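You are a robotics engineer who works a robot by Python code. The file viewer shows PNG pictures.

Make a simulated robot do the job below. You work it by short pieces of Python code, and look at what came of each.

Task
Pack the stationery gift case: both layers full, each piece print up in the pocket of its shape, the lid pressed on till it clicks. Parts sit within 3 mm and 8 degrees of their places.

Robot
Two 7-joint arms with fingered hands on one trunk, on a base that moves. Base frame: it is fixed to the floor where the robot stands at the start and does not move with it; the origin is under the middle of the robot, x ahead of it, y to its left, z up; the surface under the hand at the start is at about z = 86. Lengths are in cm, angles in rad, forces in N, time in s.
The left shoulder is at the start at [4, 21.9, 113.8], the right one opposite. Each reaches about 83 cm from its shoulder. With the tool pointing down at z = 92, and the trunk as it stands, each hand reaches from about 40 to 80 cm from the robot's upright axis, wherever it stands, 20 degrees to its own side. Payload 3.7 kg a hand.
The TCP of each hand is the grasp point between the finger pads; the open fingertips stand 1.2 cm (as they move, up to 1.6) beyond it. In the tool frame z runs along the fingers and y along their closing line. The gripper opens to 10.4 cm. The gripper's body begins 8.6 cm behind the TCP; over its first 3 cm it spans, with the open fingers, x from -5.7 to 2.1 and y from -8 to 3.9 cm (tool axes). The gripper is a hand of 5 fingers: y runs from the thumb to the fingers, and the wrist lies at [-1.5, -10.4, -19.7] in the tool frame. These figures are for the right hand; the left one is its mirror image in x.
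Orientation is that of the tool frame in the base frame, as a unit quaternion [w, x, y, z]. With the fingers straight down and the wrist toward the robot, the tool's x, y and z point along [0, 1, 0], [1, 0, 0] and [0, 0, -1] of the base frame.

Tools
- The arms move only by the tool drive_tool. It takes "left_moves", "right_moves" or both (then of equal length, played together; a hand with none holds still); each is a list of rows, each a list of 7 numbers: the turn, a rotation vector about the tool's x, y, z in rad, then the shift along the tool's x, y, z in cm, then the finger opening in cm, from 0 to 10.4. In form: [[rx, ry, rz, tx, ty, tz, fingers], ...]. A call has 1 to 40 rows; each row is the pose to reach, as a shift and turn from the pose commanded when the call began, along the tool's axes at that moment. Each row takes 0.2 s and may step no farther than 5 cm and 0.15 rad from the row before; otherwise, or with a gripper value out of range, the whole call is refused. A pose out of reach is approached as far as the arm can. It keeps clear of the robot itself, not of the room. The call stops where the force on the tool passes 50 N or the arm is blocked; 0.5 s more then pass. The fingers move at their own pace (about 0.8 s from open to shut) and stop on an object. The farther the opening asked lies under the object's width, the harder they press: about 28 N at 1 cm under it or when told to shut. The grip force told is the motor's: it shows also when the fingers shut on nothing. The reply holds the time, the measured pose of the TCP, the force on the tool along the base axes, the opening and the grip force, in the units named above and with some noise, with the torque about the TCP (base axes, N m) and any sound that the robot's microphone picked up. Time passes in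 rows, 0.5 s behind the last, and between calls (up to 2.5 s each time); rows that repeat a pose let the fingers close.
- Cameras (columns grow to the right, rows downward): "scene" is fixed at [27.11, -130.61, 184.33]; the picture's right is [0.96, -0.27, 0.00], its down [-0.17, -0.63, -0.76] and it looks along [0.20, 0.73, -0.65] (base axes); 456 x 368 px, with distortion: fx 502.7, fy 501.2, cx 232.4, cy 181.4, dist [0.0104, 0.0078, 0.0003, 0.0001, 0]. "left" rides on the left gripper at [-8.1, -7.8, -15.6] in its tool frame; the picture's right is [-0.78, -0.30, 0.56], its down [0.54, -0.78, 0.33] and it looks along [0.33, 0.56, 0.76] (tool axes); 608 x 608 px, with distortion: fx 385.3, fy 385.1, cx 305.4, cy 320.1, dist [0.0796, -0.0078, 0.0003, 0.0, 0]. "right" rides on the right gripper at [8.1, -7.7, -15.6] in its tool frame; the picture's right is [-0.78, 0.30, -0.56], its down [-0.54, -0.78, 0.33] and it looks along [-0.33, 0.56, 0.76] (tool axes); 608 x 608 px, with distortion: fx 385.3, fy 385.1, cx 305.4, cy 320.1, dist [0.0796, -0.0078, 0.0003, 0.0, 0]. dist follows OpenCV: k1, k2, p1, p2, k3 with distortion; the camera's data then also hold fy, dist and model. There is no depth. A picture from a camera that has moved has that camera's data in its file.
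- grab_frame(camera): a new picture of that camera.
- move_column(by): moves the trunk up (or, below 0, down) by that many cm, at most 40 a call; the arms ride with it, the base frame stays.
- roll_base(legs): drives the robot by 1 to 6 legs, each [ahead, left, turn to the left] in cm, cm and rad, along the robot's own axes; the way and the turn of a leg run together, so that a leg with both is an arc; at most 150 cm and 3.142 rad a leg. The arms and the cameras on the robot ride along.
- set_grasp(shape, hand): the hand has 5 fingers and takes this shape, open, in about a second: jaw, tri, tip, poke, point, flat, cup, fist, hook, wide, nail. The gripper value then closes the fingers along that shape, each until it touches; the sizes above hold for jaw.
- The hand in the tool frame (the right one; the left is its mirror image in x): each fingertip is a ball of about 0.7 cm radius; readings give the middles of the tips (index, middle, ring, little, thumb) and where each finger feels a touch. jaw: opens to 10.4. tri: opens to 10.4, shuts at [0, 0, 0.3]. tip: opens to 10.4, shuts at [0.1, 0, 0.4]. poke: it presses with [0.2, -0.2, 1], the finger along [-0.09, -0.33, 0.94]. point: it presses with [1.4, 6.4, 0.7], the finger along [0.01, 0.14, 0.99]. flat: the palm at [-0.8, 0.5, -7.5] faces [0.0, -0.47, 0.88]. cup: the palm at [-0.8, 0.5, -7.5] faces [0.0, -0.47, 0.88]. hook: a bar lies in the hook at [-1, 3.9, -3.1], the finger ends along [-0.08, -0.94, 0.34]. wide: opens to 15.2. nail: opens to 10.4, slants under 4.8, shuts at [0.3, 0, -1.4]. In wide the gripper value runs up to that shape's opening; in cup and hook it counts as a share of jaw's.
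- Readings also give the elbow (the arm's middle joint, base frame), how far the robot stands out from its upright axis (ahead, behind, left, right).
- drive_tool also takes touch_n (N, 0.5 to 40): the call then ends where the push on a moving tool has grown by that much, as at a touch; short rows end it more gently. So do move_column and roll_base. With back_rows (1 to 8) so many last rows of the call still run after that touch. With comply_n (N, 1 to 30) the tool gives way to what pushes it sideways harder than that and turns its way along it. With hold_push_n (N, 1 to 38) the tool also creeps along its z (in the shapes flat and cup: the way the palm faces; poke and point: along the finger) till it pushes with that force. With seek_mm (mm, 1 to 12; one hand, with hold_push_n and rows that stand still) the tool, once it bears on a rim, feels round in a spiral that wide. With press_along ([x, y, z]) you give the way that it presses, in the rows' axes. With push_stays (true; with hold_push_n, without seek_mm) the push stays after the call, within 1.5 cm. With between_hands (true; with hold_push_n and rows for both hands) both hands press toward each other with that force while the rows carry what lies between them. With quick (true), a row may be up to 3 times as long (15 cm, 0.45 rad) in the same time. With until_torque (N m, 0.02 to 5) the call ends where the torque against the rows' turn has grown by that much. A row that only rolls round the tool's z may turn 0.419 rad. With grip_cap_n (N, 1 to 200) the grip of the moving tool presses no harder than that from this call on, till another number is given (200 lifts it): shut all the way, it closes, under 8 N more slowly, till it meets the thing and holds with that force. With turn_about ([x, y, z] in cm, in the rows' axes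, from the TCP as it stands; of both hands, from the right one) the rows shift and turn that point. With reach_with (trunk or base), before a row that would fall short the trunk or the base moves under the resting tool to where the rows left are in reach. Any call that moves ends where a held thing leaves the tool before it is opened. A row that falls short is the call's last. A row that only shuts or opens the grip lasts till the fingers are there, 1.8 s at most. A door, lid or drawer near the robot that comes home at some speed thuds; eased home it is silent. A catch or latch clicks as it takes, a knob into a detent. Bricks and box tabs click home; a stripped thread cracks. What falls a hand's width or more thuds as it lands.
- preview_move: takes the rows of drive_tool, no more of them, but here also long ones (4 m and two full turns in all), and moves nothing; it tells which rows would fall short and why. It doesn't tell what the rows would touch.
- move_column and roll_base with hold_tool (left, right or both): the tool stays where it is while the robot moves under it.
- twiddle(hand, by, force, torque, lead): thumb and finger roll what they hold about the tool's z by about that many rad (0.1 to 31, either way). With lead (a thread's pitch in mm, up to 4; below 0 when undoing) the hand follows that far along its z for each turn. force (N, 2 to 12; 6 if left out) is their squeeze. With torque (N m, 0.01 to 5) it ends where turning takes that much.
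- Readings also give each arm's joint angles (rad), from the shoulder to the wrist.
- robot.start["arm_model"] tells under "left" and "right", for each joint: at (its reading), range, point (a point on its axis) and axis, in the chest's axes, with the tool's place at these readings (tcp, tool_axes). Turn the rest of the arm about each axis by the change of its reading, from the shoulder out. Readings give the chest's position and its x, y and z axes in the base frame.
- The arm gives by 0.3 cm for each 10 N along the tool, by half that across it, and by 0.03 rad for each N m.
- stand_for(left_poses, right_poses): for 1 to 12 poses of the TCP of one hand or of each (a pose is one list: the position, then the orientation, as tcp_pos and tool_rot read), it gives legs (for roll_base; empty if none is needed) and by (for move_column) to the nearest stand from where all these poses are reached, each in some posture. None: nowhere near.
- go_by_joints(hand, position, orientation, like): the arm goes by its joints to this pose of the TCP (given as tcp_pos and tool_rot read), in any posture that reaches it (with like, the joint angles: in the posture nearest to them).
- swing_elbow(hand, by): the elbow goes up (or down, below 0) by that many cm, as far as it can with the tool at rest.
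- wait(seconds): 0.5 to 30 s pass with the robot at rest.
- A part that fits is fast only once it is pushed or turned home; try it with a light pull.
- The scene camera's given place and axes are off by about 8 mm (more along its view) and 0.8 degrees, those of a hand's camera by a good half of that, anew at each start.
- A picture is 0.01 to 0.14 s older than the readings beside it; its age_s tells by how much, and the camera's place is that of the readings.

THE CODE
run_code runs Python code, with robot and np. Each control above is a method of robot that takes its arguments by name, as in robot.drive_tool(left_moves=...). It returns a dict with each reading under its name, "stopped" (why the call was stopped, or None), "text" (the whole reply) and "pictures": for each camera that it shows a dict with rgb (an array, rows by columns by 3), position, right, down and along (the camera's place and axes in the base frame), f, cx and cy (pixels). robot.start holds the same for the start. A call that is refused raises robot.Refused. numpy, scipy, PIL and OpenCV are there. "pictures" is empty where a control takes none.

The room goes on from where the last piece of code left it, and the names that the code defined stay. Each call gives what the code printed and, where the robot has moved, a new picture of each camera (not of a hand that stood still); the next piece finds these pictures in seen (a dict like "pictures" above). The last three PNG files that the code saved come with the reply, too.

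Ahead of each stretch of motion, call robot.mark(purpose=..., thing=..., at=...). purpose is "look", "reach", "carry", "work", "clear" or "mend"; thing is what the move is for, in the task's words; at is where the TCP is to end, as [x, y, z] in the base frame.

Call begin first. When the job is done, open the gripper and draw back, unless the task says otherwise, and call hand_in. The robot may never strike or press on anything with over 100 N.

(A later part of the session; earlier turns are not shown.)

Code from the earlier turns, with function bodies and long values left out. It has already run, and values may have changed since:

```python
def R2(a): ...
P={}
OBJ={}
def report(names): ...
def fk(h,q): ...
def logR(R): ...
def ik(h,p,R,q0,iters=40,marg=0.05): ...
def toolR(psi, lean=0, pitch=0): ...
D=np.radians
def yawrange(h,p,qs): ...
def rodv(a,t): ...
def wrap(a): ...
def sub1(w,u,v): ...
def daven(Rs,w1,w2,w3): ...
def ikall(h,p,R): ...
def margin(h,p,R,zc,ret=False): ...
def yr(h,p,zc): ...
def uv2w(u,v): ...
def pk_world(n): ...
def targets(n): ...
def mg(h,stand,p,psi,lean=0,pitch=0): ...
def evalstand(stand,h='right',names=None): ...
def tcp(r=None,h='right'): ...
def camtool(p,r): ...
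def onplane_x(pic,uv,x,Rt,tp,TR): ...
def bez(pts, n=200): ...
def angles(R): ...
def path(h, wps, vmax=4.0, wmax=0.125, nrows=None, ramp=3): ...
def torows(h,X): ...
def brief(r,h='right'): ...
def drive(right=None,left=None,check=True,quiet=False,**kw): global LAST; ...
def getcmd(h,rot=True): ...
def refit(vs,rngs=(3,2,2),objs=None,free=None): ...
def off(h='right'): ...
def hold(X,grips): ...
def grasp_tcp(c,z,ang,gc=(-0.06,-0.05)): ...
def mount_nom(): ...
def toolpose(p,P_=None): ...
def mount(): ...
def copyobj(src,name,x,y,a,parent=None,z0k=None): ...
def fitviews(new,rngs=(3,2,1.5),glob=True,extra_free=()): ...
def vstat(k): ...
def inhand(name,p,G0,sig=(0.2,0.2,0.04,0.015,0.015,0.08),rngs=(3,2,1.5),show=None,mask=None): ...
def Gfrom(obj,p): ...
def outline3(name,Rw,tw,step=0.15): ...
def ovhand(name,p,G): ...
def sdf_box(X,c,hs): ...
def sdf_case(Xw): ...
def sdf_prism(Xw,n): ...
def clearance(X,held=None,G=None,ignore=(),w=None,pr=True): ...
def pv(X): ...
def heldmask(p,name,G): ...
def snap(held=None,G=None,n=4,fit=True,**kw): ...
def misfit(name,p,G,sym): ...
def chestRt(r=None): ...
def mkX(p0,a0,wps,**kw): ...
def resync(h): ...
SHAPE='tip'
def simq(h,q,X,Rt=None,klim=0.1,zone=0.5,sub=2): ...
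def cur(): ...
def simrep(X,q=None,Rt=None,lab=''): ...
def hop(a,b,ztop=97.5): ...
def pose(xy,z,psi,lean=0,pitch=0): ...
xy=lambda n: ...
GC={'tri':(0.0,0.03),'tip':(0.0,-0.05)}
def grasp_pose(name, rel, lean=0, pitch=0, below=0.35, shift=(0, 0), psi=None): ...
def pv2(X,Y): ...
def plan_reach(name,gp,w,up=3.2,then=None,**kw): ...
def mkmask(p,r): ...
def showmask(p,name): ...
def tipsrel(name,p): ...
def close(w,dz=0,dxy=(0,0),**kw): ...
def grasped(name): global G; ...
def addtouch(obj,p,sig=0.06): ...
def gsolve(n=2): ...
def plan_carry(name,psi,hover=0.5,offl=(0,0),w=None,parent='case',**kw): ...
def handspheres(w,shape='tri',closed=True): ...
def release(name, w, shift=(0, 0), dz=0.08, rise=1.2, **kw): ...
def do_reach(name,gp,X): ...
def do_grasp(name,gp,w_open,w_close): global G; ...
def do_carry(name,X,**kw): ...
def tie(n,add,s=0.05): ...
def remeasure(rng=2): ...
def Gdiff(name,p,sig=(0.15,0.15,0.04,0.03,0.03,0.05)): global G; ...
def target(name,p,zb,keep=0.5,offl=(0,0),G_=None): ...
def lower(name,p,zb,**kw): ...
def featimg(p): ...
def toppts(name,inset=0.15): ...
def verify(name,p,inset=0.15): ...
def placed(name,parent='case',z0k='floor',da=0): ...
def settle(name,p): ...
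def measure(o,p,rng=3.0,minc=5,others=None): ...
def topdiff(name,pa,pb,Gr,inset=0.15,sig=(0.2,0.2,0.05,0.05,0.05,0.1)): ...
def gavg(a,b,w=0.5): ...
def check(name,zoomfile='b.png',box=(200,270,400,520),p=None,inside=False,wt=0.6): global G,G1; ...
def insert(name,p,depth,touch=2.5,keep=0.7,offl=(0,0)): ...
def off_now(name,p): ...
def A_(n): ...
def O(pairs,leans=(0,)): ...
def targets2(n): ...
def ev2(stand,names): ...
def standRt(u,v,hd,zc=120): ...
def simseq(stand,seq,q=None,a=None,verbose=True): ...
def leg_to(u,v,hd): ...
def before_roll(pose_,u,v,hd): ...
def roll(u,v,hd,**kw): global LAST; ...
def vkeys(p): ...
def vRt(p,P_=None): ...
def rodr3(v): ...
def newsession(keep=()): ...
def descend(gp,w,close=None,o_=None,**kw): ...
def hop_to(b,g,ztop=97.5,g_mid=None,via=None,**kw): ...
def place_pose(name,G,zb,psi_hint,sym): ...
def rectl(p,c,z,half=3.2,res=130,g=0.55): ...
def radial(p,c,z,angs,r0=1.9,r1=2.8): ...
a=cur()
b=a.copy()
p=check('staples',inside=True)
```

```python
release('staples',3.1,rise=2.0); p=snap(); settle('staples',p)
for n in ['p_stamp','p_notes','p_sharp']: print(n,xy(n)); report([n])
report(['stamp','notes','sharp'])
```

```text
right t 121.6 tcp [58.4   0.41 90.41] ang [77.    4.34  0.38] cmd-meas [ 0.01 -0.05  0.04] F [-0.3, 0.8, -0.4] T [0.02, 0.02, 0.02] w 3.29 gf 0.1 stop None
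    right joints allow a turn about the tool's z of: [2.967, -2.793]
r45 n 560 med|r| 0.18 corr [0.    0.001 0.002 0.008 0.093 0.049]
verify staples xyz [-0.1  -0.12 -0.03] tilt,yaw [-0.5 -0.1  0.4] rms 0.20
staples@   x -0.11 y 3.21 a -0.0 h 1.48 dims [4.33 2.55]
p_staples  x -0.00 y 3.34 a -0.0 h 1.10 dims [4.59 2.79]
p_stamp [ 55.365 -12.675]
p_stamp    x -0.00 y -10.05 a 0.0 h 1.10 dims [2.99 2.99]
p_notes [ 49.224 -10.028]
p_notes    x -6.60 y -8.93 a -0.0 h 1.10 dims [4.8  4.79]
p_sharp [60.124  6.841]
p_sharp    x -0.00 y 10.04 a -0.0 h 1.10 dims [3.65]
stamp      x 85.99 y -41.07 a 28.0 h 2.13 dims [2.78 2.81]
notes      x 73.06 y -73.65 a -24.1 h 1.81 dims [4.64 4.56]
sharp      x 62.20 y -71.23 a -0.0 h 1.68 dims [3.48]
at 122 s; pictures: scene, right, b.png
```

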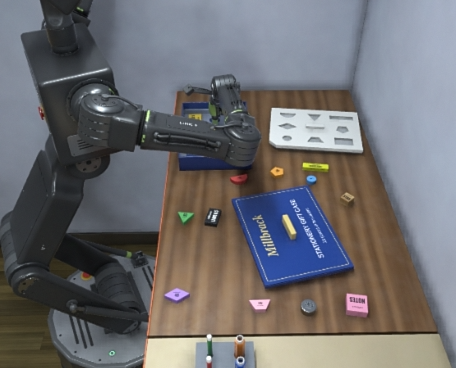

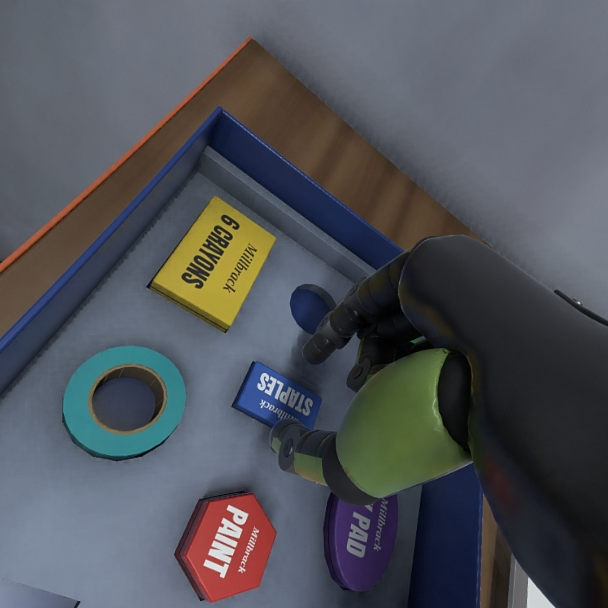

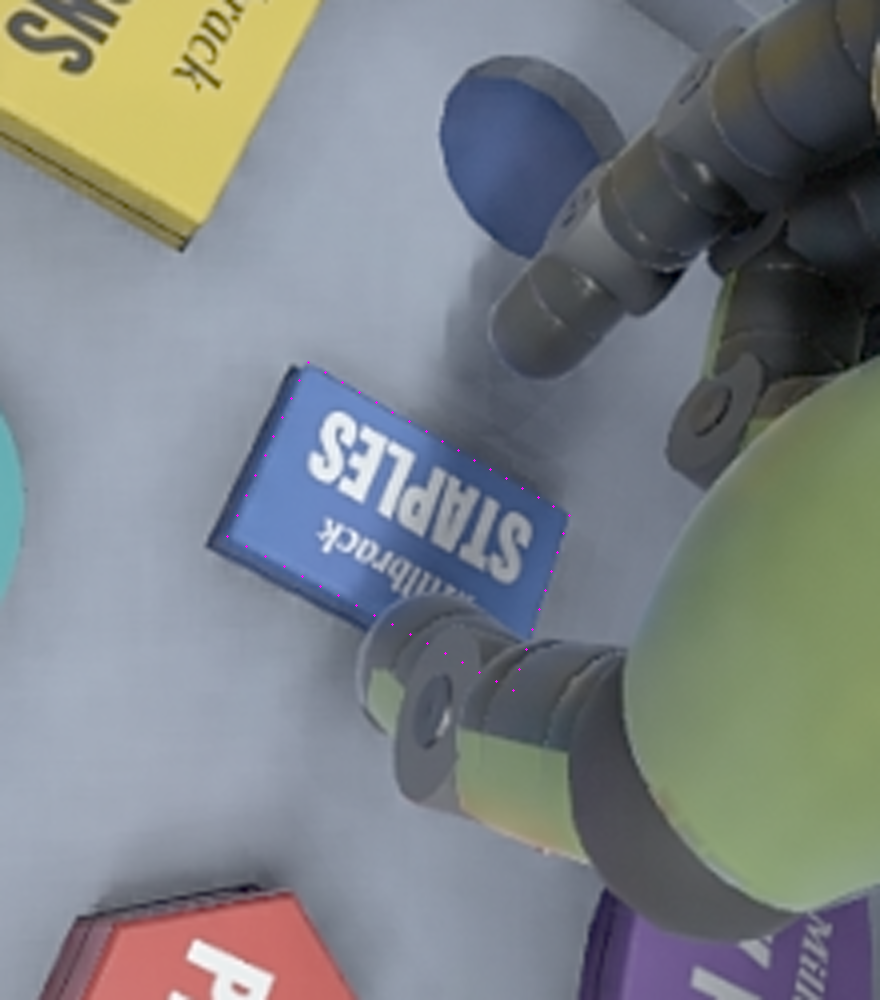

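```python
def seatclear(name,psis,leans=(0,),pitches=(0,),below=0.45,width=None,parent='case',zfl=None):
    o=OBJ[name]; h=P[o['hk']]; zf=P['zt']+(P['floor'] if zfl is None else zfl)
    for psi in psis:
        for le in leans:
            for pi in pitches:
                an=np.array([D(psi),D(le),D(pi)]); R=toolR(*an); T=np.r_[xy('p_'+name),zf+h-below]-R@np.array([*GC[SHAPE],0.35])
                res=clearance(np.array([np.r_[T,an,0]]*2),None,None,w=width,ignore=(name,'tray') if parent=='tray' else (name,),pr=False)
                print(psi,le,pi,sorted(res.items(),key=lambda a:a[1][0])[:2])
seatclear('stamp',(76.4,-13.6),(0,-8),(0,5,-5),width=3.2)
print()
seatclear('notes',(76.4,-13.6),(0,10),(0,),width=5.0)
print()
seatclear('sharp',(-13.6,10,30,50,76),(0,10),(0,),width=3.9)
```

```text
76.4 0 0 [('case', (-0.14, 1.0, [0.1, -3.9, -3.3])), ('hex@', (0.84, 0.0, [0.1, 3.2, -0.9]))]
76.4 0 5 [('case', (0.28, 1.0, [0.0, -3.6, -2.5])), ('hex@', (0.63, 0.0, [0.1, 3.2, -0.9]))]
76.4 0 -5 [('case', (-0.56, 1.0, [0.1, -3.9, -3.3])), ('hex@', (1.05, 1.0, [0.1, 3.0, -0.6]))]
76.4 -8 0 [('case', (-0.17, 0.0, [0.1, -3.9, -3.3])), ('hex@', (0.9, 0.0, [0.1, 3.2, -0.9]))]
76.4 -8 5 [('case', (0.27, 0.0, [0.0, -3.6, -2.5])), ('hex@', (0.69, 1.0, [0.1, 3.2, -0.9]))]
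76.4 -8 -5 [('case', (-0.57, 0.0, [0.1, -3.9, -3.3])), ('hex@', (1.11, 0.0, [0.1, 3.0, -0.6]))]
-13.6 0 0 [('case', (0.57, 1.0, [-4.4, 1.9, -4.2])), ('drop@', (1.54, 1.0, [0.1, 3.0, -0.6]))]
-13.6 0 5 [('case', (0.38, 0.0, [-4.4, 1.9, -4.2])), ('drop@', (1.29, 0.0, [0.1, 3.2, -0.9]))]
-13.6 0 -5 [('case', (0.7, 0.0, [-4.2, 0.9, -4.2])), ('drop@', (1.75, 0.0, [0.1, 2.8, -0.4]))]
-13.6 -8 0 [('case', (1.3, 1.0, [-4.4, 1.9, -4.2])), ('drop@', (1.54, 0.0, [0.1, 3.0, -0.6]))]
-13.6 -8 5 [('case', (1.12, 1.0, [-4.4, 1.9, -4.2])), ('drop@', (1.29, 0.0, [0.1, 3.2, -0.9]))]
-13.6 -8 -5 [('case', (1.44, 0.0, [-4.4, 1.9, -4.2])), ('drop@', (1.76, 1.0, [0.1, 2.8, -0.4]))]

76.4 0 0 [('case', (0.48, 0.0, [0.1, -4.3, -3.3])), ('tape@', (1.99, 1.0, [0.1, 4.0, -0.9]))]
76.4 10 0 [('case', (0.48, 1.0, [0.1, -4.3, -3.3]))]
-13.6 0 0 [('case', (-1.03, 1.0, [0.0, -4.1, -2.5]))]
-13.6 10 0 [('case', (-1.03, 1.0, [0.0, -4.1, -2.5]))]

-13.6 0 0 [('crayons@', (0.69, 1.0, [0.0, -3.3, -1.0])), ('clips@', (1.24, 1.0, [0.1, 3.5, -0.9]))]
-13.6 10 0 [('crayons@', (0.67, 0.0, [0.0, -3.3, -1.0])), ('clips@', (1.24, 1.0, [0.1, 3.5, -0.9]))]
10 0 0 [('crayons@', (0.9, 1.0, [0.0, -3.3, -1.0])), ('clips@', (1.55, 0.0, [0.1, 3.5, -0.9]))]
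10 10 0 [('crayons@', (0.96, 0.0, [0.0, -3.3, -1.0])), ('clips@', (1.47, 1.0, [0.1, 3.5, -0.9]))]
30 0 0 [('case', (0.51, 0.0, [0.4, 4.2, -3.4])), ('crayons@', (1.44, 1.0, [0.0, -3.3, -1.0]))]
30 10 0 [('case', (0.77, 1.0, [0.1, 3.5, -0.9])), ('crayons@', (1.57, 0.0, [0.0, -3.3, -1.0]))]
50 0 0 [('case', (-0.24, 0.0, [0.4, 4.2, -3.4]))]
50 10 0 [('case', (0.01, 0.0, [0.1, 3.5, -0.9])), ('clips@', (1.9, 0.0, [-2.7, 2.6, -3.2]))]
76 0 0 [('case', (-0.49, 1.0, [0.4, 4.2, -3.4])), ('staples@', (1.75, 0.0, [0.0, -3.5, -1.4]))]
76 10 0 [('case', (-0.49, 0.0, [0.4, 4.2, -3.4])), ('staples@', (1.73, 0.0, [0.0, -3.5, -1.4]))]
at 122 s; pictures: none, as the robot has not moved
```

```python
for le in (0,-3,-6):
    print('lean',le)
    gp=grasp_pose('stamp',0,le,0,below=0.45)
    X=plan_reach('stamp',gp,4.2,then=pose(xy('p_stamp'),89.2,-13.6,le))
```

```text
lean 0
clear [('stamp', (0.66, 18.0, [0.0, -2.8, 0.3])), ('staples@', (1.58, 0.0, [0.0, 2.2, 0.4])), ('hex@', (1.99, 0.0, [0.0, -2.2, 0.3]))]
reach end q [ 1.29  0.89 -1.37  0.99  1.62 -0.83 -0.31] elbow [ 49. -53. 115.] lowest [ 55. -40. 113.] margin 0.70 j4 row 3 q2max 0.97 err 0.00
carry end q [ 1.27  0.41 -1.72  2.18  0.66 -1.89  2.13] elbow [ 54. -39. 111.] lowest [ 54. -39. 111.] margin 0.08 j6 row 13 q2max 1.06 err 0.00
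preview every row is in reach
lean -3
clear [('stamp', (0.66, 18.0, [0.0, -2.8, 0.3])), ('staples@', (1.58, 0.0, [0.0, 2.2, 0.4])), ('hex@', (1.99, 0.0, [0.0, -2.2, 0.3]))]
reach end q [ 1.3   0.9  -1.4   1.05  1.54 -0.81 -0.24] elbow [ 49. -53. 115.] lowest [ 55. -40. 113.] margin 0.70 j4 row 4 q2max 0.97 err 0.00
carry end q [ 1.29  0.38 -1.72  2.15  0.7  -1.92  2.12] elbow [ 55. -38. 112.] lowest [ 55. -38. 112.] margin 0.05 j6 row 13 q2max 1.04 err 0.00
preview every row is in reach
lean -6
clear [('stamp', (0.66, 18.0, [0.0, -2.8, 0.3])), ('staples@', (1.58, 0.0, [0.0, 2.2, 0.4])), ('hex@', (1.99, 0.0, [0.0, -2.2, 0.3]))]
reach end q [ 1.31  0.91 -1.42  1.1   1.46 -0.79 -0.18] elbow [ 49. -53. 115.] lowest [ 55. -40. 113.] margin 0.69 j4 row 4 q2max 0.98 err 0.00
carry end q [ 1.3   0.35 -1.72  2.12  0.73 -1.95  2.09] elbow [ 55. -37. 112.] lowest [ 55. -37. 112.] margin 0.01 j6 row 13 q2max 1.03 err 0.00
preview every row is in reach
at 122 s; pictures: scene
```

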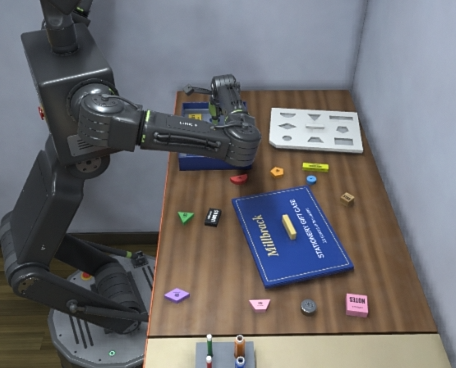

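```python
gp=grasp_pose('stamp',0,0,0,below=0.45)
X=plan_reach('stamp',gp,4.2,then=pose(xy('p_stamp'),89.2,-13.6,0))
p=do_reach('stamp',gp,X)
```

```text
clear [('stamp', (0.66, 18.0, [0.0, -2.8, 0.3])), ('staples@', (1.58, 0.0, [0.0, 2.2, 0.4])), ('hex@', (1.99, 0.0, [0.0, -2.2, 0.3]))]
reach end q [ 1.29  0.89 -1.37  0.99  1.62 -0.83 -0.31] elbow [ 49. -53. 115.] lowest [ 55. -40. 113.] margin 0.70 j4 row 3 q2max 0.97 err 0.00
carry end q [ 1.27  0.41 -1.72  2.18  0.66 -1.89  2.13] elbow [ 54. -39. 111.] lowest [ 54. -39. 111.] margin 0.08 j6 row 13 q2max 1.06 err 0.00
preview every row is in reach
right t 126.0 tcp [ 86.17 -41.06  91.39] ang [28.15  0.12 -0.2 ] cmd-meas [-0.13  0.02  0.  ] F [0.0, 0.8, 0.7] T [-0.01, 0.02, -0.02] w 4.05 gf 0.1 stop None
    right joints allow a turn about the tool's z of: [2.094, -0.524]
[1.283, 0.895, -1.363, 1.023, 1.595, -0.829, -0.281] [48.55, -53.49, 114.92]
r46 n 524 med|r| 0.11 corr [ 0.001 -0.    -0.001  0.001 -0.06  -0.032]
stamp      x 86.02 y -41.10 a 27.9 h 2.11 dims [2.75 2.77]
at 126 s; pictures: scene, right, a.png
```

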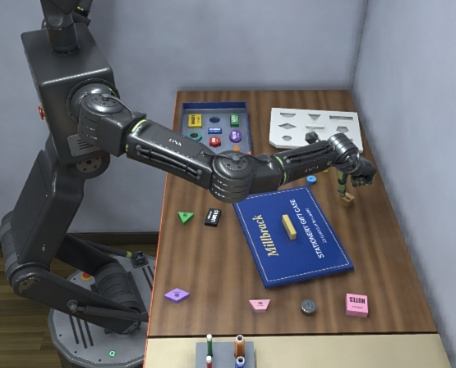

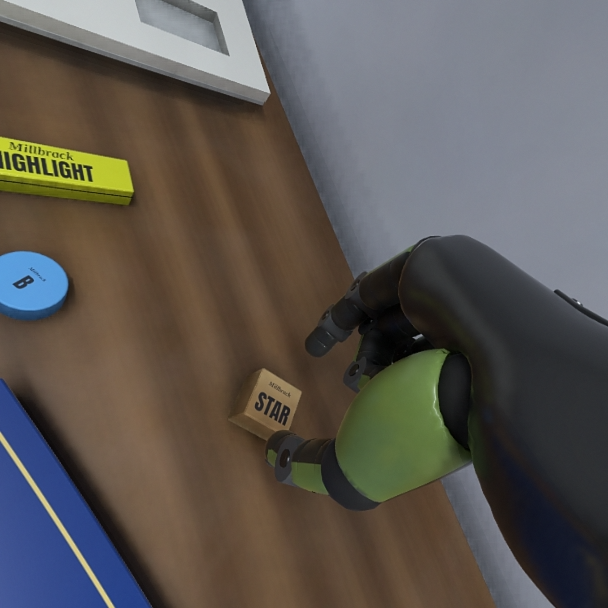

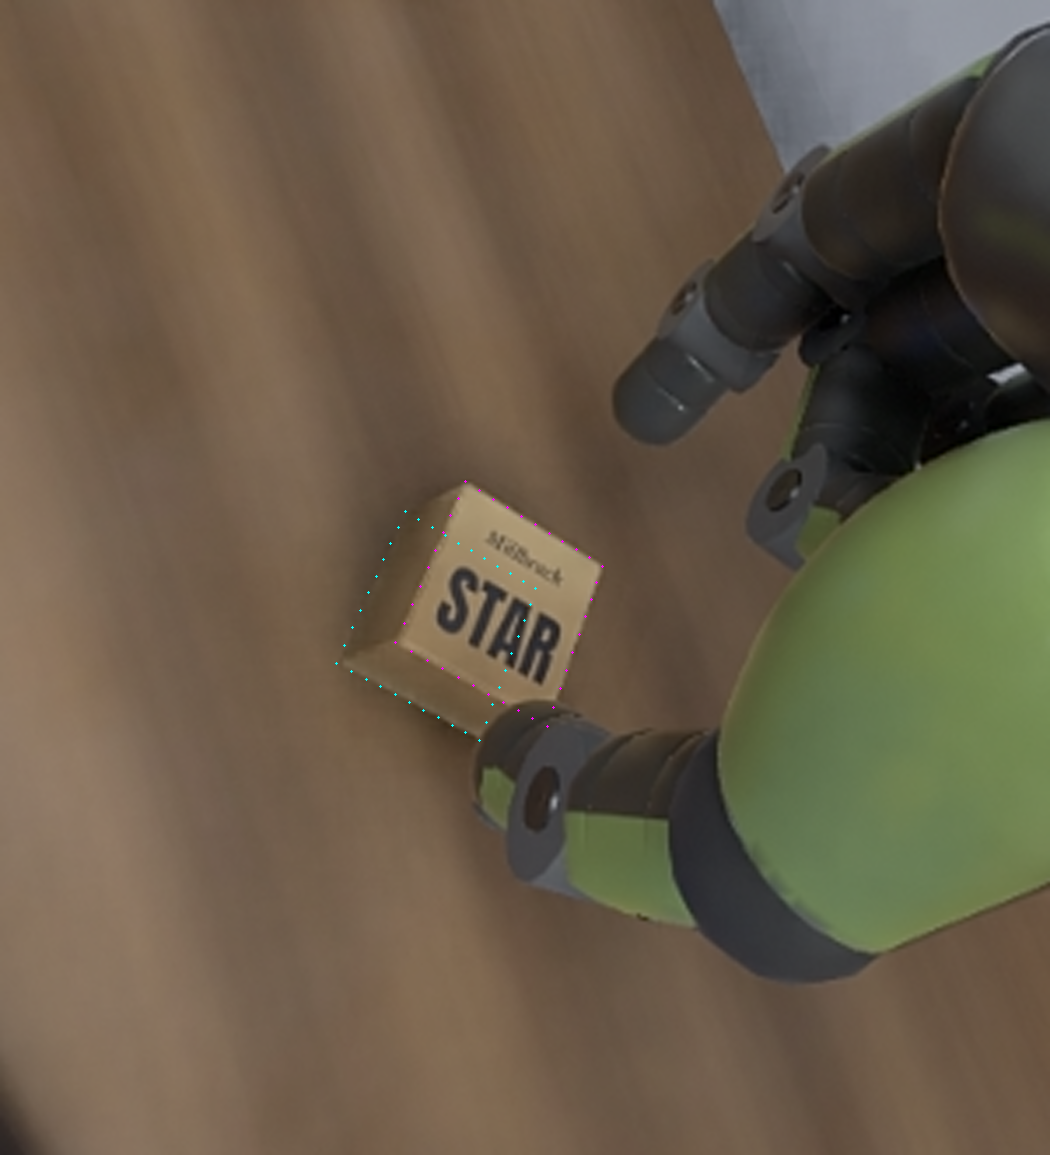

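```python
gp=grasp_pose('stamp',0,0,0,below=0.5)
pg=do_grasp('stamp',gp,3.9,1.6)
X=plan_carry('stamp',-13.6,hover=0.5,w=2.6)
```

```text
right t 128.6 tcp [ 86.   -41.09  88.21] ang [28.15  0.12 -0.2 ] cmd-meas [ 0.07  0.02 -0.07] F [0.0, -0.1, 0.1] T [0.0, -0.03, -0.01] w 2.39 gf 10.1 stop None
    right_mean force: [-0.06, 0.2, 0.21]
    right_touch: [[0.02, 1.41, 0.41], -, -, -, [0.01, -1.33, 0.33]]
    right joints allow a turn about the tool's z of: [1.92, -0.524]
r47 n 451 med|r| 0.14 corr [-0.     0.    -0.001 -0.011 -0.02   0.004]
stamp      x 86.03 y -41.11 a 28.0 h 2.10 dims [2.74 2.78]
stamp_g    x 86.01 y -41.09 a 28.8 h 2.10 dims [2.74 2.78]
G [-0.024  0.016  2.038] tips [[1.89, -0.02, -0.44], [-0.44, -0.9, 5.34], [-1.86, 0.06, -0.36]]
touch res [ 0.02 -0.02]
target [ 55.342 -12.645  89.813] [-14.312   0.119  -0.115] 15
clear [('case', (1.57, 15.0, [-2.7, 2.6, -3.2]))]
seated: clear [('case', (0.88, 1.0, [-4.4, 1.9, -4.2])), ('drop@', (1.99, 1.0, [0.1, 2.7, -0.6]))]
carry end q [ 1.26  0.4  -1.69  2.19  0.66 -1.92  2.13] elbow [ 55. -39. 111.] lowest [ 55. -39. 111.] margin 0.05 j6 row 12 q2max 1.06 err 0.00
preview every row is in reach
at 129 s; pictures: scene, right, a.png
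```

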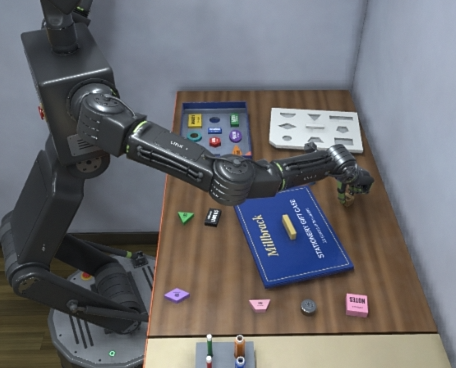

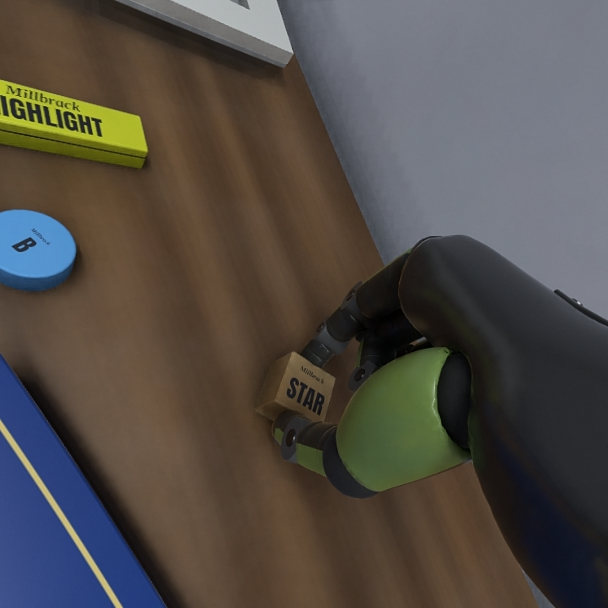

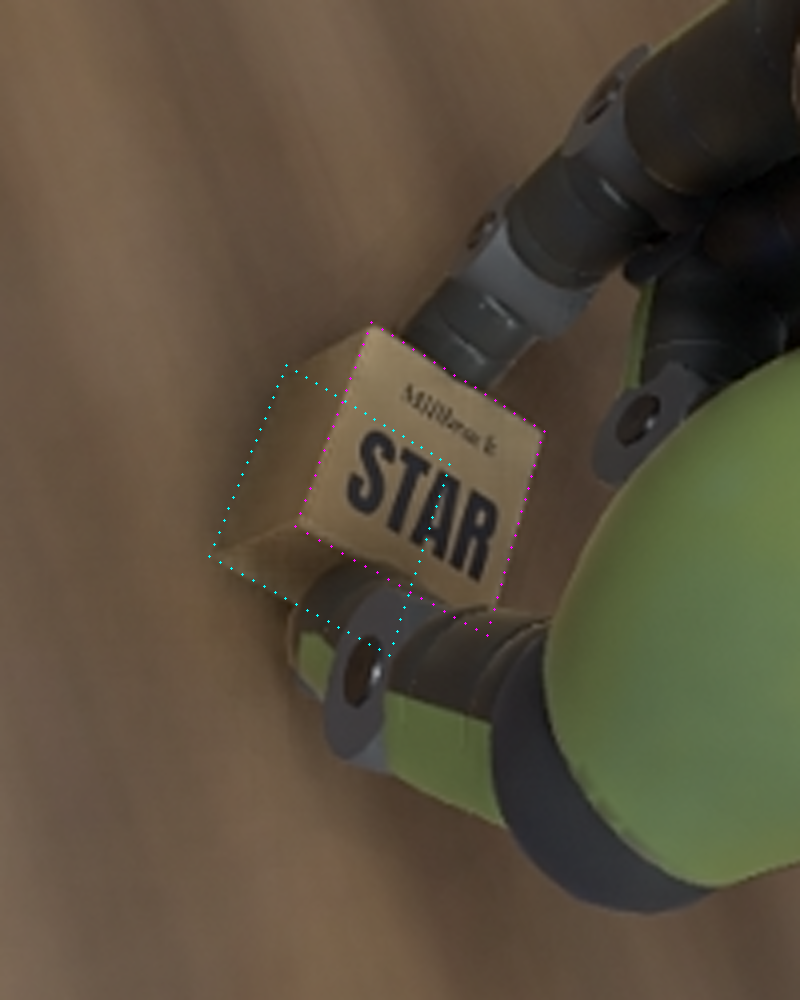

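```python
X[:,3]+=np.linspace(0,1,len(X))*D(0.8)   # the pinch gives about a degree after the lift
print(pv(X))
p=do_carry('stamp',X)
```

```text
every row is in reach
right t 132.8 tcp [ 55.42 -12.65  89.88] ang [-13.4    0.02  -0.16] cmd-meas [-0.08  0.01 -0.07] F [0.9, -0.7, -0.6] T [-0.01, 0.04, 0.0] w 2.47 gf 10.1 stop None
    right_touch: [[-0.07, 1.38, 0.31], -, -, -, [0.09, -1.36, 0.27]]
    right joints allow a turn about the tool's z of: [0.873, -1.571]
[1.407, 0.379, -1.815, 2.19, 0.761, -1.829, 2.229] [55.69, -38.76, 114.66]
r48 n 1001 med|r| 0.12 corr [ 0.001  0.001 -0.001 -0.111  0.026  0.027]
topdiff [-0.015  0.013  0.01 ] [ 0.06 -1.   -0.66] rms 0.16
inhand stamp d [-0.034 -0.012 -0.003] [-0.27  1.18 -0.38] n 59 med 0.10
inhand stamp d [-0.054 -0.023 -0.01 ] [-0.38  1.14 -1.38] n 53 med 0.13
   pick  case axes [0.075 0.01 ] z 0.58 yaw 0.94 tilt [-0.    0.12]
   print case axes [0.06  0.022] z 0.59 yaw 0.28 tilt [-1.    0.29]
   edge  case axes [ 0.055 -0.002] z 0.57 yaw -0.07 tilt [-0.02  0.24]
   cmd-cam [-0.075  0.017 -0.079] [-0.14  0.11  0.03]
p_stamp    x -0.00 y -10.05 a -0.0 h 1.10 dims [2.99 2.99]
at 133 s; pictures: scene, right, b.png
```

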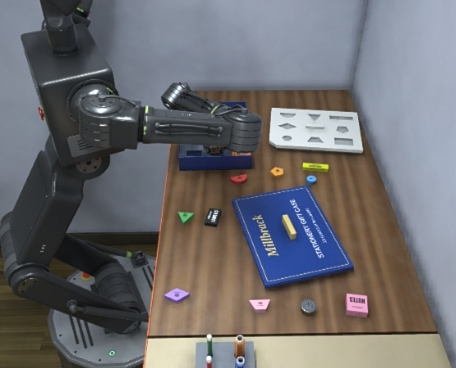

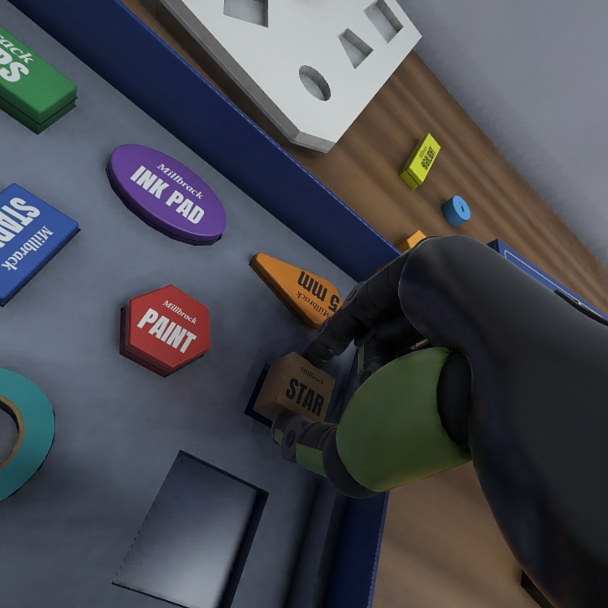

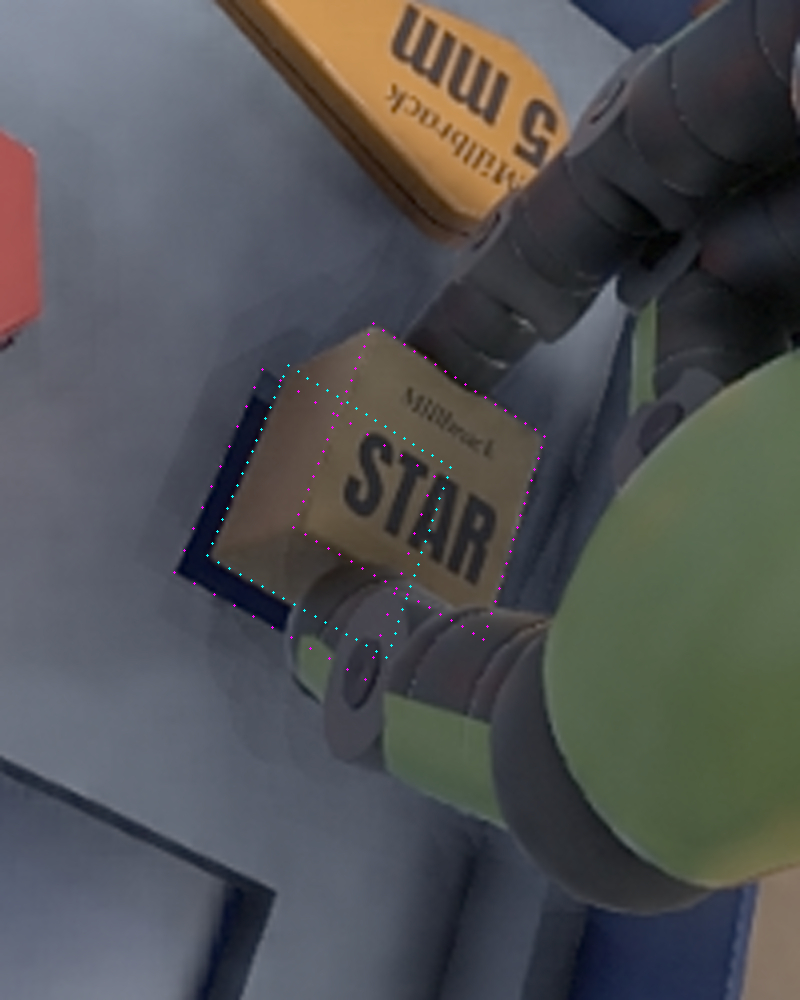

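```python
insert('stamp',p,0.62,keep=0.6,offl=(-0.01,0)); p=check('stamp',inside=True)
```

```text
shift [-0.018 -0.013] [-0.04  0.05  0.63] down 1.17
right t 134.3 tcp [ 55.4  -12.79  88.61] ang [-13.4    0.03   0.41] cmd-meas [-0.08  0.13  0.04] F [0.5, 0.2, 0.2] T [0.0, -0.01, 0.0] w 2.52 gf 9.9 stop None
    right_touch: [[-0.03, 1.39, 0.36], -, -, -, [-0.17, -1.39, 0.34]]
    right joints allow a turn about the tool's z of: [0.873, -1.571]
r49 n 951 med|r| 0.12 corr [ 0.    -0.001  0.     0.07  -0.022 -0.052]
topdiff [-0.032 -0.038  0.019] [-0.06 -0.26  0.73] rms 0.19
   pick  case axes [ 0.021 -0.02 ] z -0.62 yaw 0.94 tilt [ 0.56 -0.02]
   print case axes [-0.01  -0.059] z -0.60 yaw 1.67 tilt [0.31 0.1 ]
   cmd-cam [-0.053  0.026 -0.045] [-0.18  0.15  0.08]
at 134 s; pictures: scene, right, b.png
```

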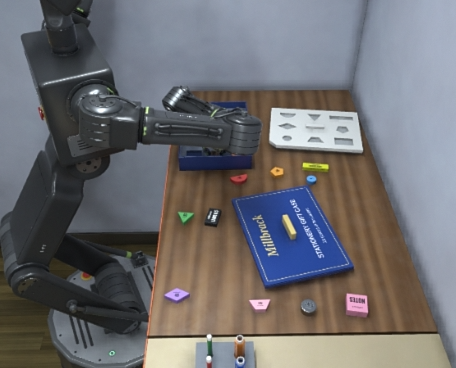

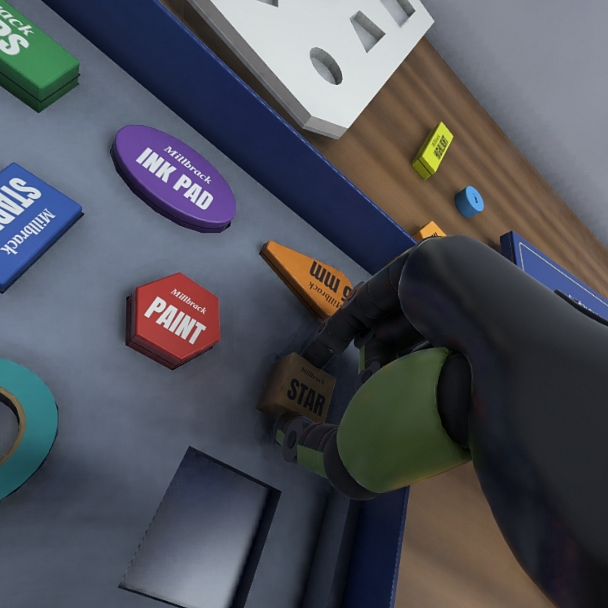

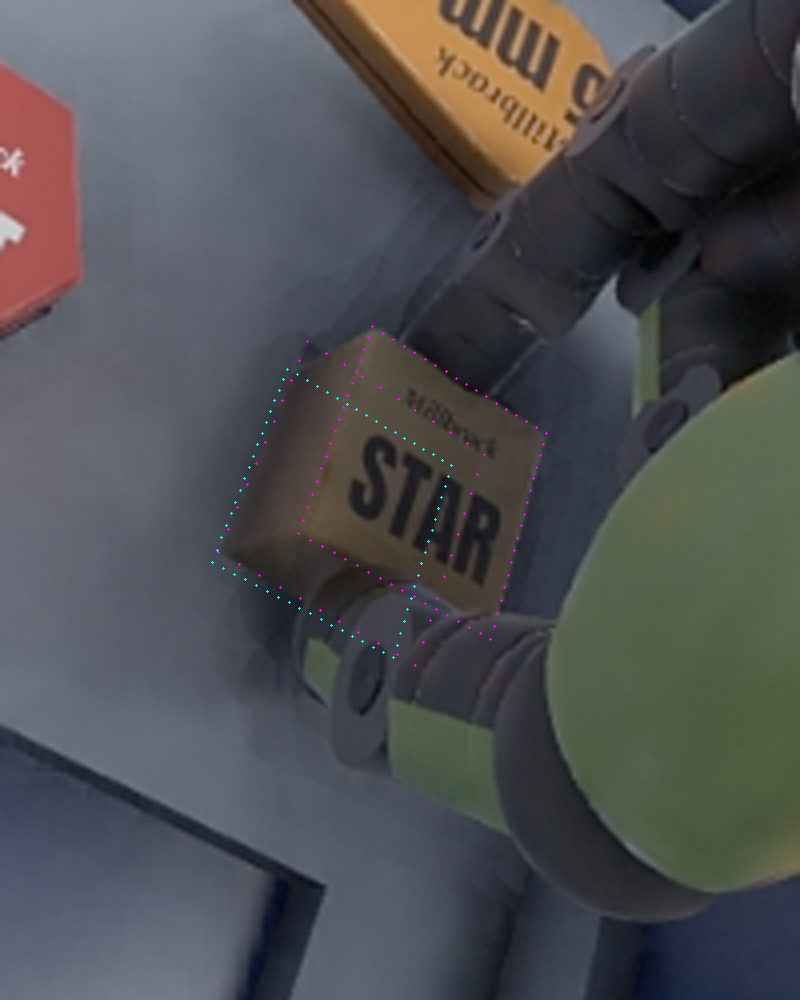

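```python
release('stamp',3.4,rise=2.0); p=snap(); settle('stamp',p)
gp=grasp_pose('notes',0,10,0,below=0.42)
for via in (None,[68,-42],[72,-40]):
    print(via); X=plan_reach('notes',gp,6.0,via=via)
```

```text
right t 136.2 tcp [ 55.24 -12.7   90.79] ang [-13.49   0.03   0.41] cmd-meas [ 0.08  0.04 -0.06] F [0.6, 0.4, 0.3] T [-0.03, 0.02, -0.01] w 3.43 gf 0.1 stop None
    right joints allow a turn about the tool's z of: [0.873, -1.571]
r50 n 970 med|r| 0.11 corr [ 0.001 -0.001 -0.     0.037  0.01  -0.033]
verify stamp xyz [-0.02  0.04  0.01] tilt,yaw [ 0.6 -2.1  1.2] rms 0.23
stamp@     x -0.05 y -10.05 a 0.7 h 2.10 dims [2.74 2.78]
p_stamp    x -0.00 y -10.05 a -0.0 h 1.10 dims [2.99 2.99]
None
clear [('notes', (0.63, 21.0, [0.0, -3.7, 0.3])), ('stamp@', (1.22, 0.0, [0.0, 2.4, 0.4]))]
reach end q [ 1.55  1.42 -1.98  0.97  1.99 -0.56  0.04] elbow [ 36. -63. 120.] lowest [ 56. -39. 117.] margin 0.11 j4 row 5 q2max 1.66 err 0.00
preview every row is in reach
[68, -42]
clear [('notes', (0.63, 22.0, [0.0, -3.7, 0.3])), ('stamp@', (1.22, 0.0, [0.0, 2.4, 0.4]))]
reach end q [ 1.53  1.43 -1.95  0.97  1.98 -0.57  0.04] elbow [ 36. -63. 120.] lowest [ 56. -39. 117.] margin 0.17 j4 row 4 q2max 1.60 err 0.00
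preview every row is in reach
[72, -40]
clear [('notes', (0.63, 22.0, [0.0, -3.7, 0.3])), ('stamp@', (1.22, 0.0, [0.0, 2.4, 0.4]))]
reach end q [ 1.51  1.43 -1.93  0.97  1.97 -0.57  0.04] elbow [ 36. -63. 120.] lowest [ 56. -39. 117.] margin 0.20 j6 row 0 q2max 1.55 err 0.00
preview every row is in reach
at 136 s; pictures: scene, right, b.png
```

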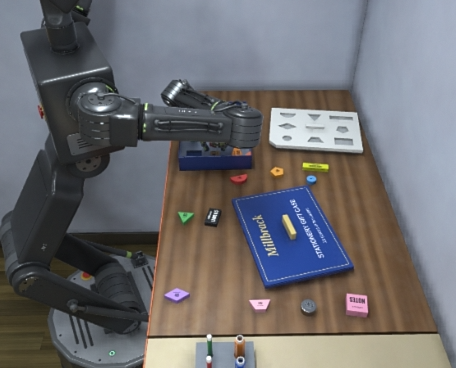

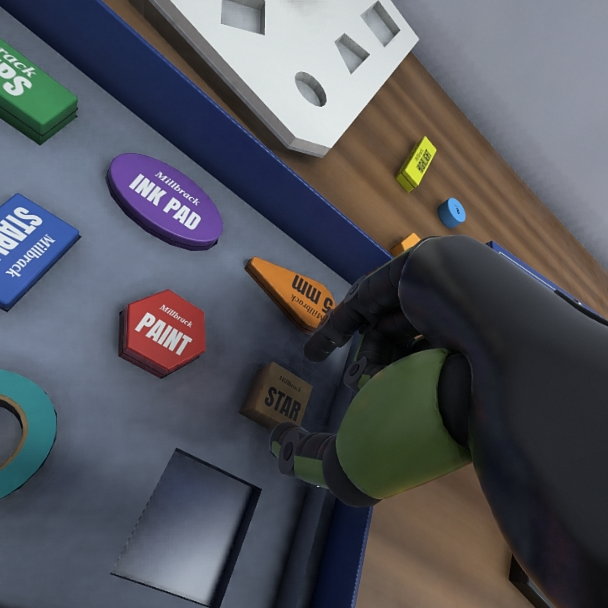

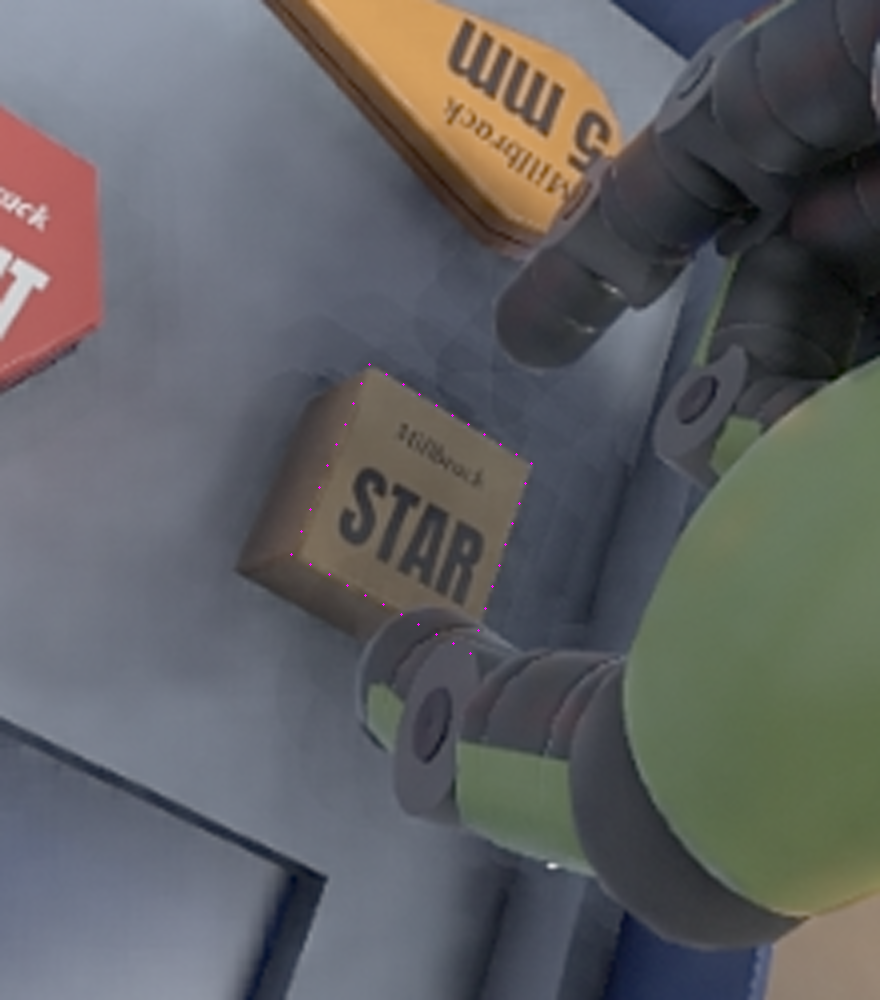

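```python
def hopv(a,b,via=None,ztop=97.5):
    w=[([a[0],a[1],max(ztop,a[2])],a[3:6],None)]
    if via is not None: w+=[(np.r_[via,ztop],(a[3:6]+b[3:6])/2,None)]
    return mkX(a[:3],a[3:6],w+[([b[0],b[1],ztop],b[3:6],None),(b[:3],b[3:6],None)])
for le in (10,5):
    gp=grasp_pose('notes',0,le,0,below=0.42)
    X=plan_reach('notes',gp,6.0,via=[70,-41]); q=simrep(np.r_[[cur()],X])
    for via in (None,[68,-42],[74,-38]):
        Y=hopv(gp,pose(xy('p_notes'),89,76.4,le),via); simrep(Y,q,lab=str(via)); print(len(X),len(Y),pv2(X,Y))
```

```text
clear [('notes', (0.63, 22.0, [0.0, -3.7, 0.3])), ('stamp@', (1.22, 0.0, [0.0, 2.4, 0.4]))]
reach end q [ 1.52  1.43 -1.94  0.97  1.97 -0.57  0.04] elbow [ 36. -63. 120.] lowest [ 56. -39. 117.] margin 0.19 j4 row 4 q2max 1.57 err 0.00
preview every row is in reach
 end q [ 1.52  1.43 -1.94  0.97  1.97 -0.57  0.04] elbow [ 36. -63. 120.] lowest [ 56. -39. 117.] margin 0.19 j4 row 4 q2max 1.57 err 0.00
None end q [ 1.45  0.75 -1.9   2.17  1.16 -0.62  0.43] elbow [ 52. -49. 117.] lowest [ 52. -49. 117.] margin 0.20 j4 row 16 q2max 1.72 err 0.00
21 23 every row is in reach
[68, -42] end q [ 1.47  0.74 -1.93  2.17  1.16 -0.61  0.44] elbow [ 52. -49. 118.] lowest [ 52. -49. 118.] margin 0.25 j4 row 18 q2max 1.59 err 0.00
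21 24 every row is in reach
[74, -38] end q [ 1.48  0.74 -1.94  2.17  1.15 -0.6   0.45] elbow [ 52. -49. 118.] lowest [ 52. -49. 118.] margin 0.29 j4 row 19 q2max 1.52 err 0.00
21 24 every row is in reach
clear [('notes', (0.63, 22.0, [0.0, -3.7, 0.3])), ('stamp@', (1.22, 0.0, [0.0, 2.4, 0.4]))]
reach end q [ 1.56  1.43 -1.95  1.02  1.75 -0.58  0.2 ] elbow [ 36. -63. 120.] lowest [ 56. -39. 117.] margin 0.20 j6 row 0 q2max 1.55 err 0.00
preview every row is in reach
 end q [ 1.56  1.43 -1.95  1.02  1.75 -0.58  0.2 ] elbow [ 36. -63. 120.] lowest [ 56. -39. 117.] margin 0.20 j6 row 0 q2max 1.55 err 0.00
None end q [ 1.44  0.74 -1.9   2.22  0.98 -0.68  0.55] elbow [ 52. -49. 117.] lowest [ 52. -49. 117.] margin 0.14 j4 row 16 q2max 1.72 err 0.00
21 23 every row is in reach
[68, -42] end q [ 1.45  0.74 -1.91  2.22  0.98 -0.68  0.56] elbow [ 52. -49. 117.] lowest [ 52. -49. 117.] margin 0.20 j4 row 18 q2max 1.59 err 0.00
21 24 every row is in reach
[74, -38] end q [ 1.46  0.73 -1.92  2.22  0.98 -0.67  0.56] elbow [ 52. -49. 117.] lowest [ 52. -49. 117.] margin 0.24 j4 row 19 q2max 1.51 err 0.00
21 24 every row is in reach
at 136 s; pictures: scene
```

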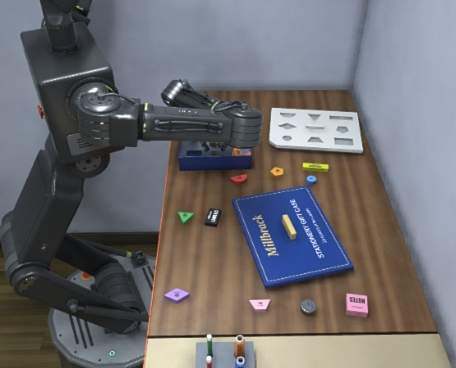

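```python
seatclear('notes',(76.4,),(7,),(0,2),width=5.0,below=0.42)
gp=grasp_pose('notes',0,7,0,below=0.42)
X=plan_reach('notes',gp,6.0,via=[70,-41])
p=do_reach('notes',gp,X)
```

```text
76.4 7 0 [('case', (0.48, 0.0, [0.1, -4.3, -3.3]))]
76.4 7 2 [('case', (0.61, 0.0, [0.0, -3.7, -1.0])), ('tape@', (1.93, 1.0, [0.1, 4.0, -0.9]))]
clear [('notes', (0.63, 22.0, [0.0, -3.7, 0.3])), ('stamp@', (1.22, 0.0, [0.0, 2.4, 0.4]))]
reach end q [ 1.54  1.43 -1.95  1.    1.84 -0.58  0.14] elbow [ 36. -63. 120.] lowest [ 56. -39. 117.] margin 0.20 j4 row 4 q2max 1.56 err 0.00
preview every row is in reach
right t 141.6 tcp [ 73.08 -73.69  91.13] ang [-24.38   6.87   0.07] cmd-meas [-0.04 -0.04 -0.01] F [0.3, -0.4, 0.5] T [-0.02, 0.01, 0.01] w 6.01 gf 0.1 stop None
    right joints allow a turn about the tool's z of: [1.571, 0.0]
[1.4, 1.445, -1.754, 1.04, 1.737, -0.6, 0.201] [35.29, -63.6, 119.43]
r51 n 155 med|r| 0.12 corr [ 0.001  0.    -0.     0.018 -0.058 -0.022]
notes      x 72.95 y -73.65 a -24.6 h 1.82 dims [4.58 4.56]
at 142 s; pictures: scene, right, a.png
```

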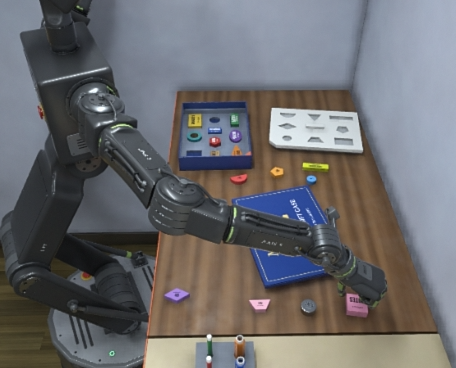

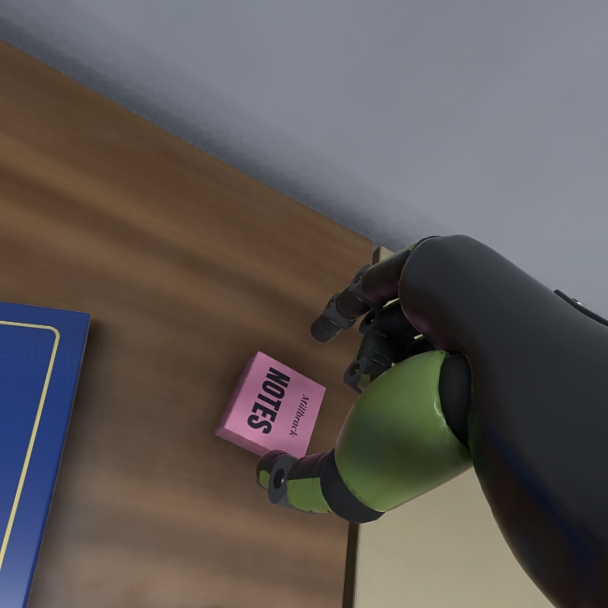

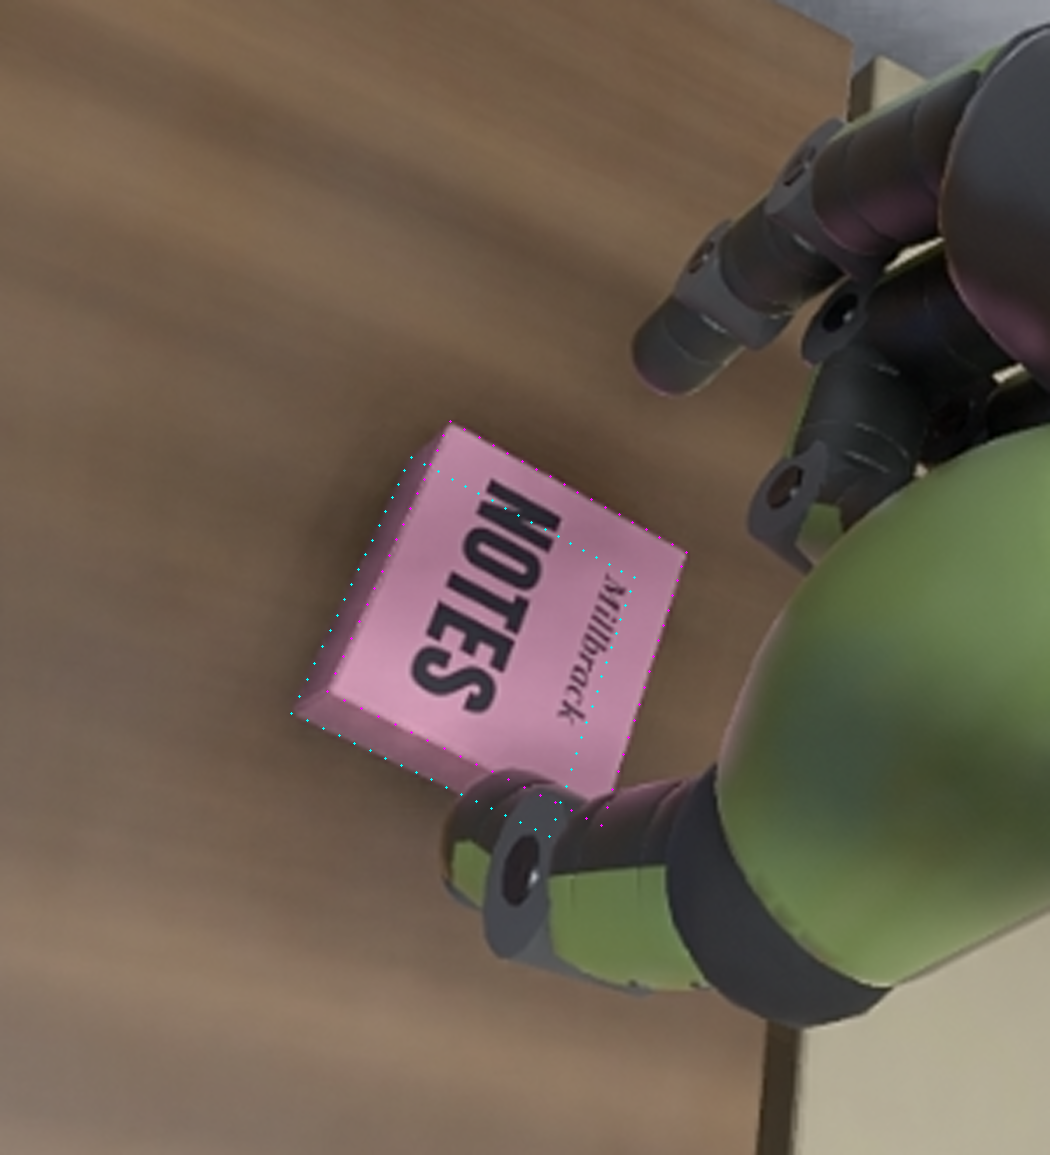

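```python
gp=grasp_pose('notes',0,7,0,below=0.42)
pg=do_grasp('notes',gp,5.7,3.4)
X=plan_carry('notes',76.4,hover=0.5,w=4.4,via=[70,-41])
```

```text
right t 144.1 tcp [ 72.99 -73.59  87.95] ang [-24.38   6.87   0.07] cmd-meas [-0.01 -0.12 -0.02] F [0.6, -0.1, -0.4] T [0.02, -0.02, -0.01] w 4.12 gf 10.3 stop None
    right_mean force: [-0.18, 0.09, 0.07]
    right_touch: [[0.01, 2.2, 0.35], -, -, -, [-0.01, -2.43, 0.39]]
    right joints allow a turn about the tool's z of: [0.0, 0.0]
r52 n 106 med|r| 0.10 corr [-0.    -0.     0.    -0.016  0.014  0.028]
notes      x 72.96 y -73.65 a -24.6 h 1.82 dims [4.59 4.57]
notes_g    x 72.86 y -73.69 a -24.8 h 1.82 dims [4.59 4.57]
G [-0.3   -0.061  1.674] tips [[2.75, 0.09, -0.55], [-0.26, -1.41, 5.27], [-2.84, 0.12, -0.39]]
touch res [-0.03  0.07]
target [49.151 -9.934 89.455] [76.779  7.024  0.096] 23
clear [('case', (0.91, 23.0, [0.0, -4.0, -2.5]))]
seated: clear [('case', (0.68, 0.0, [0.1, -4.1, -3.3]))]
carry end q [ 1.33  0.75 -1.76  2.21  1.07 -0.76  0.44] elbow [ 51. -50. 115.] lowest [ 51. -50. 115.] margin 0.23 j4 row 18 q2max 1.57 err 0.00
preview every row is in reach
at 144 s; pictures: scene, right, a.png
```

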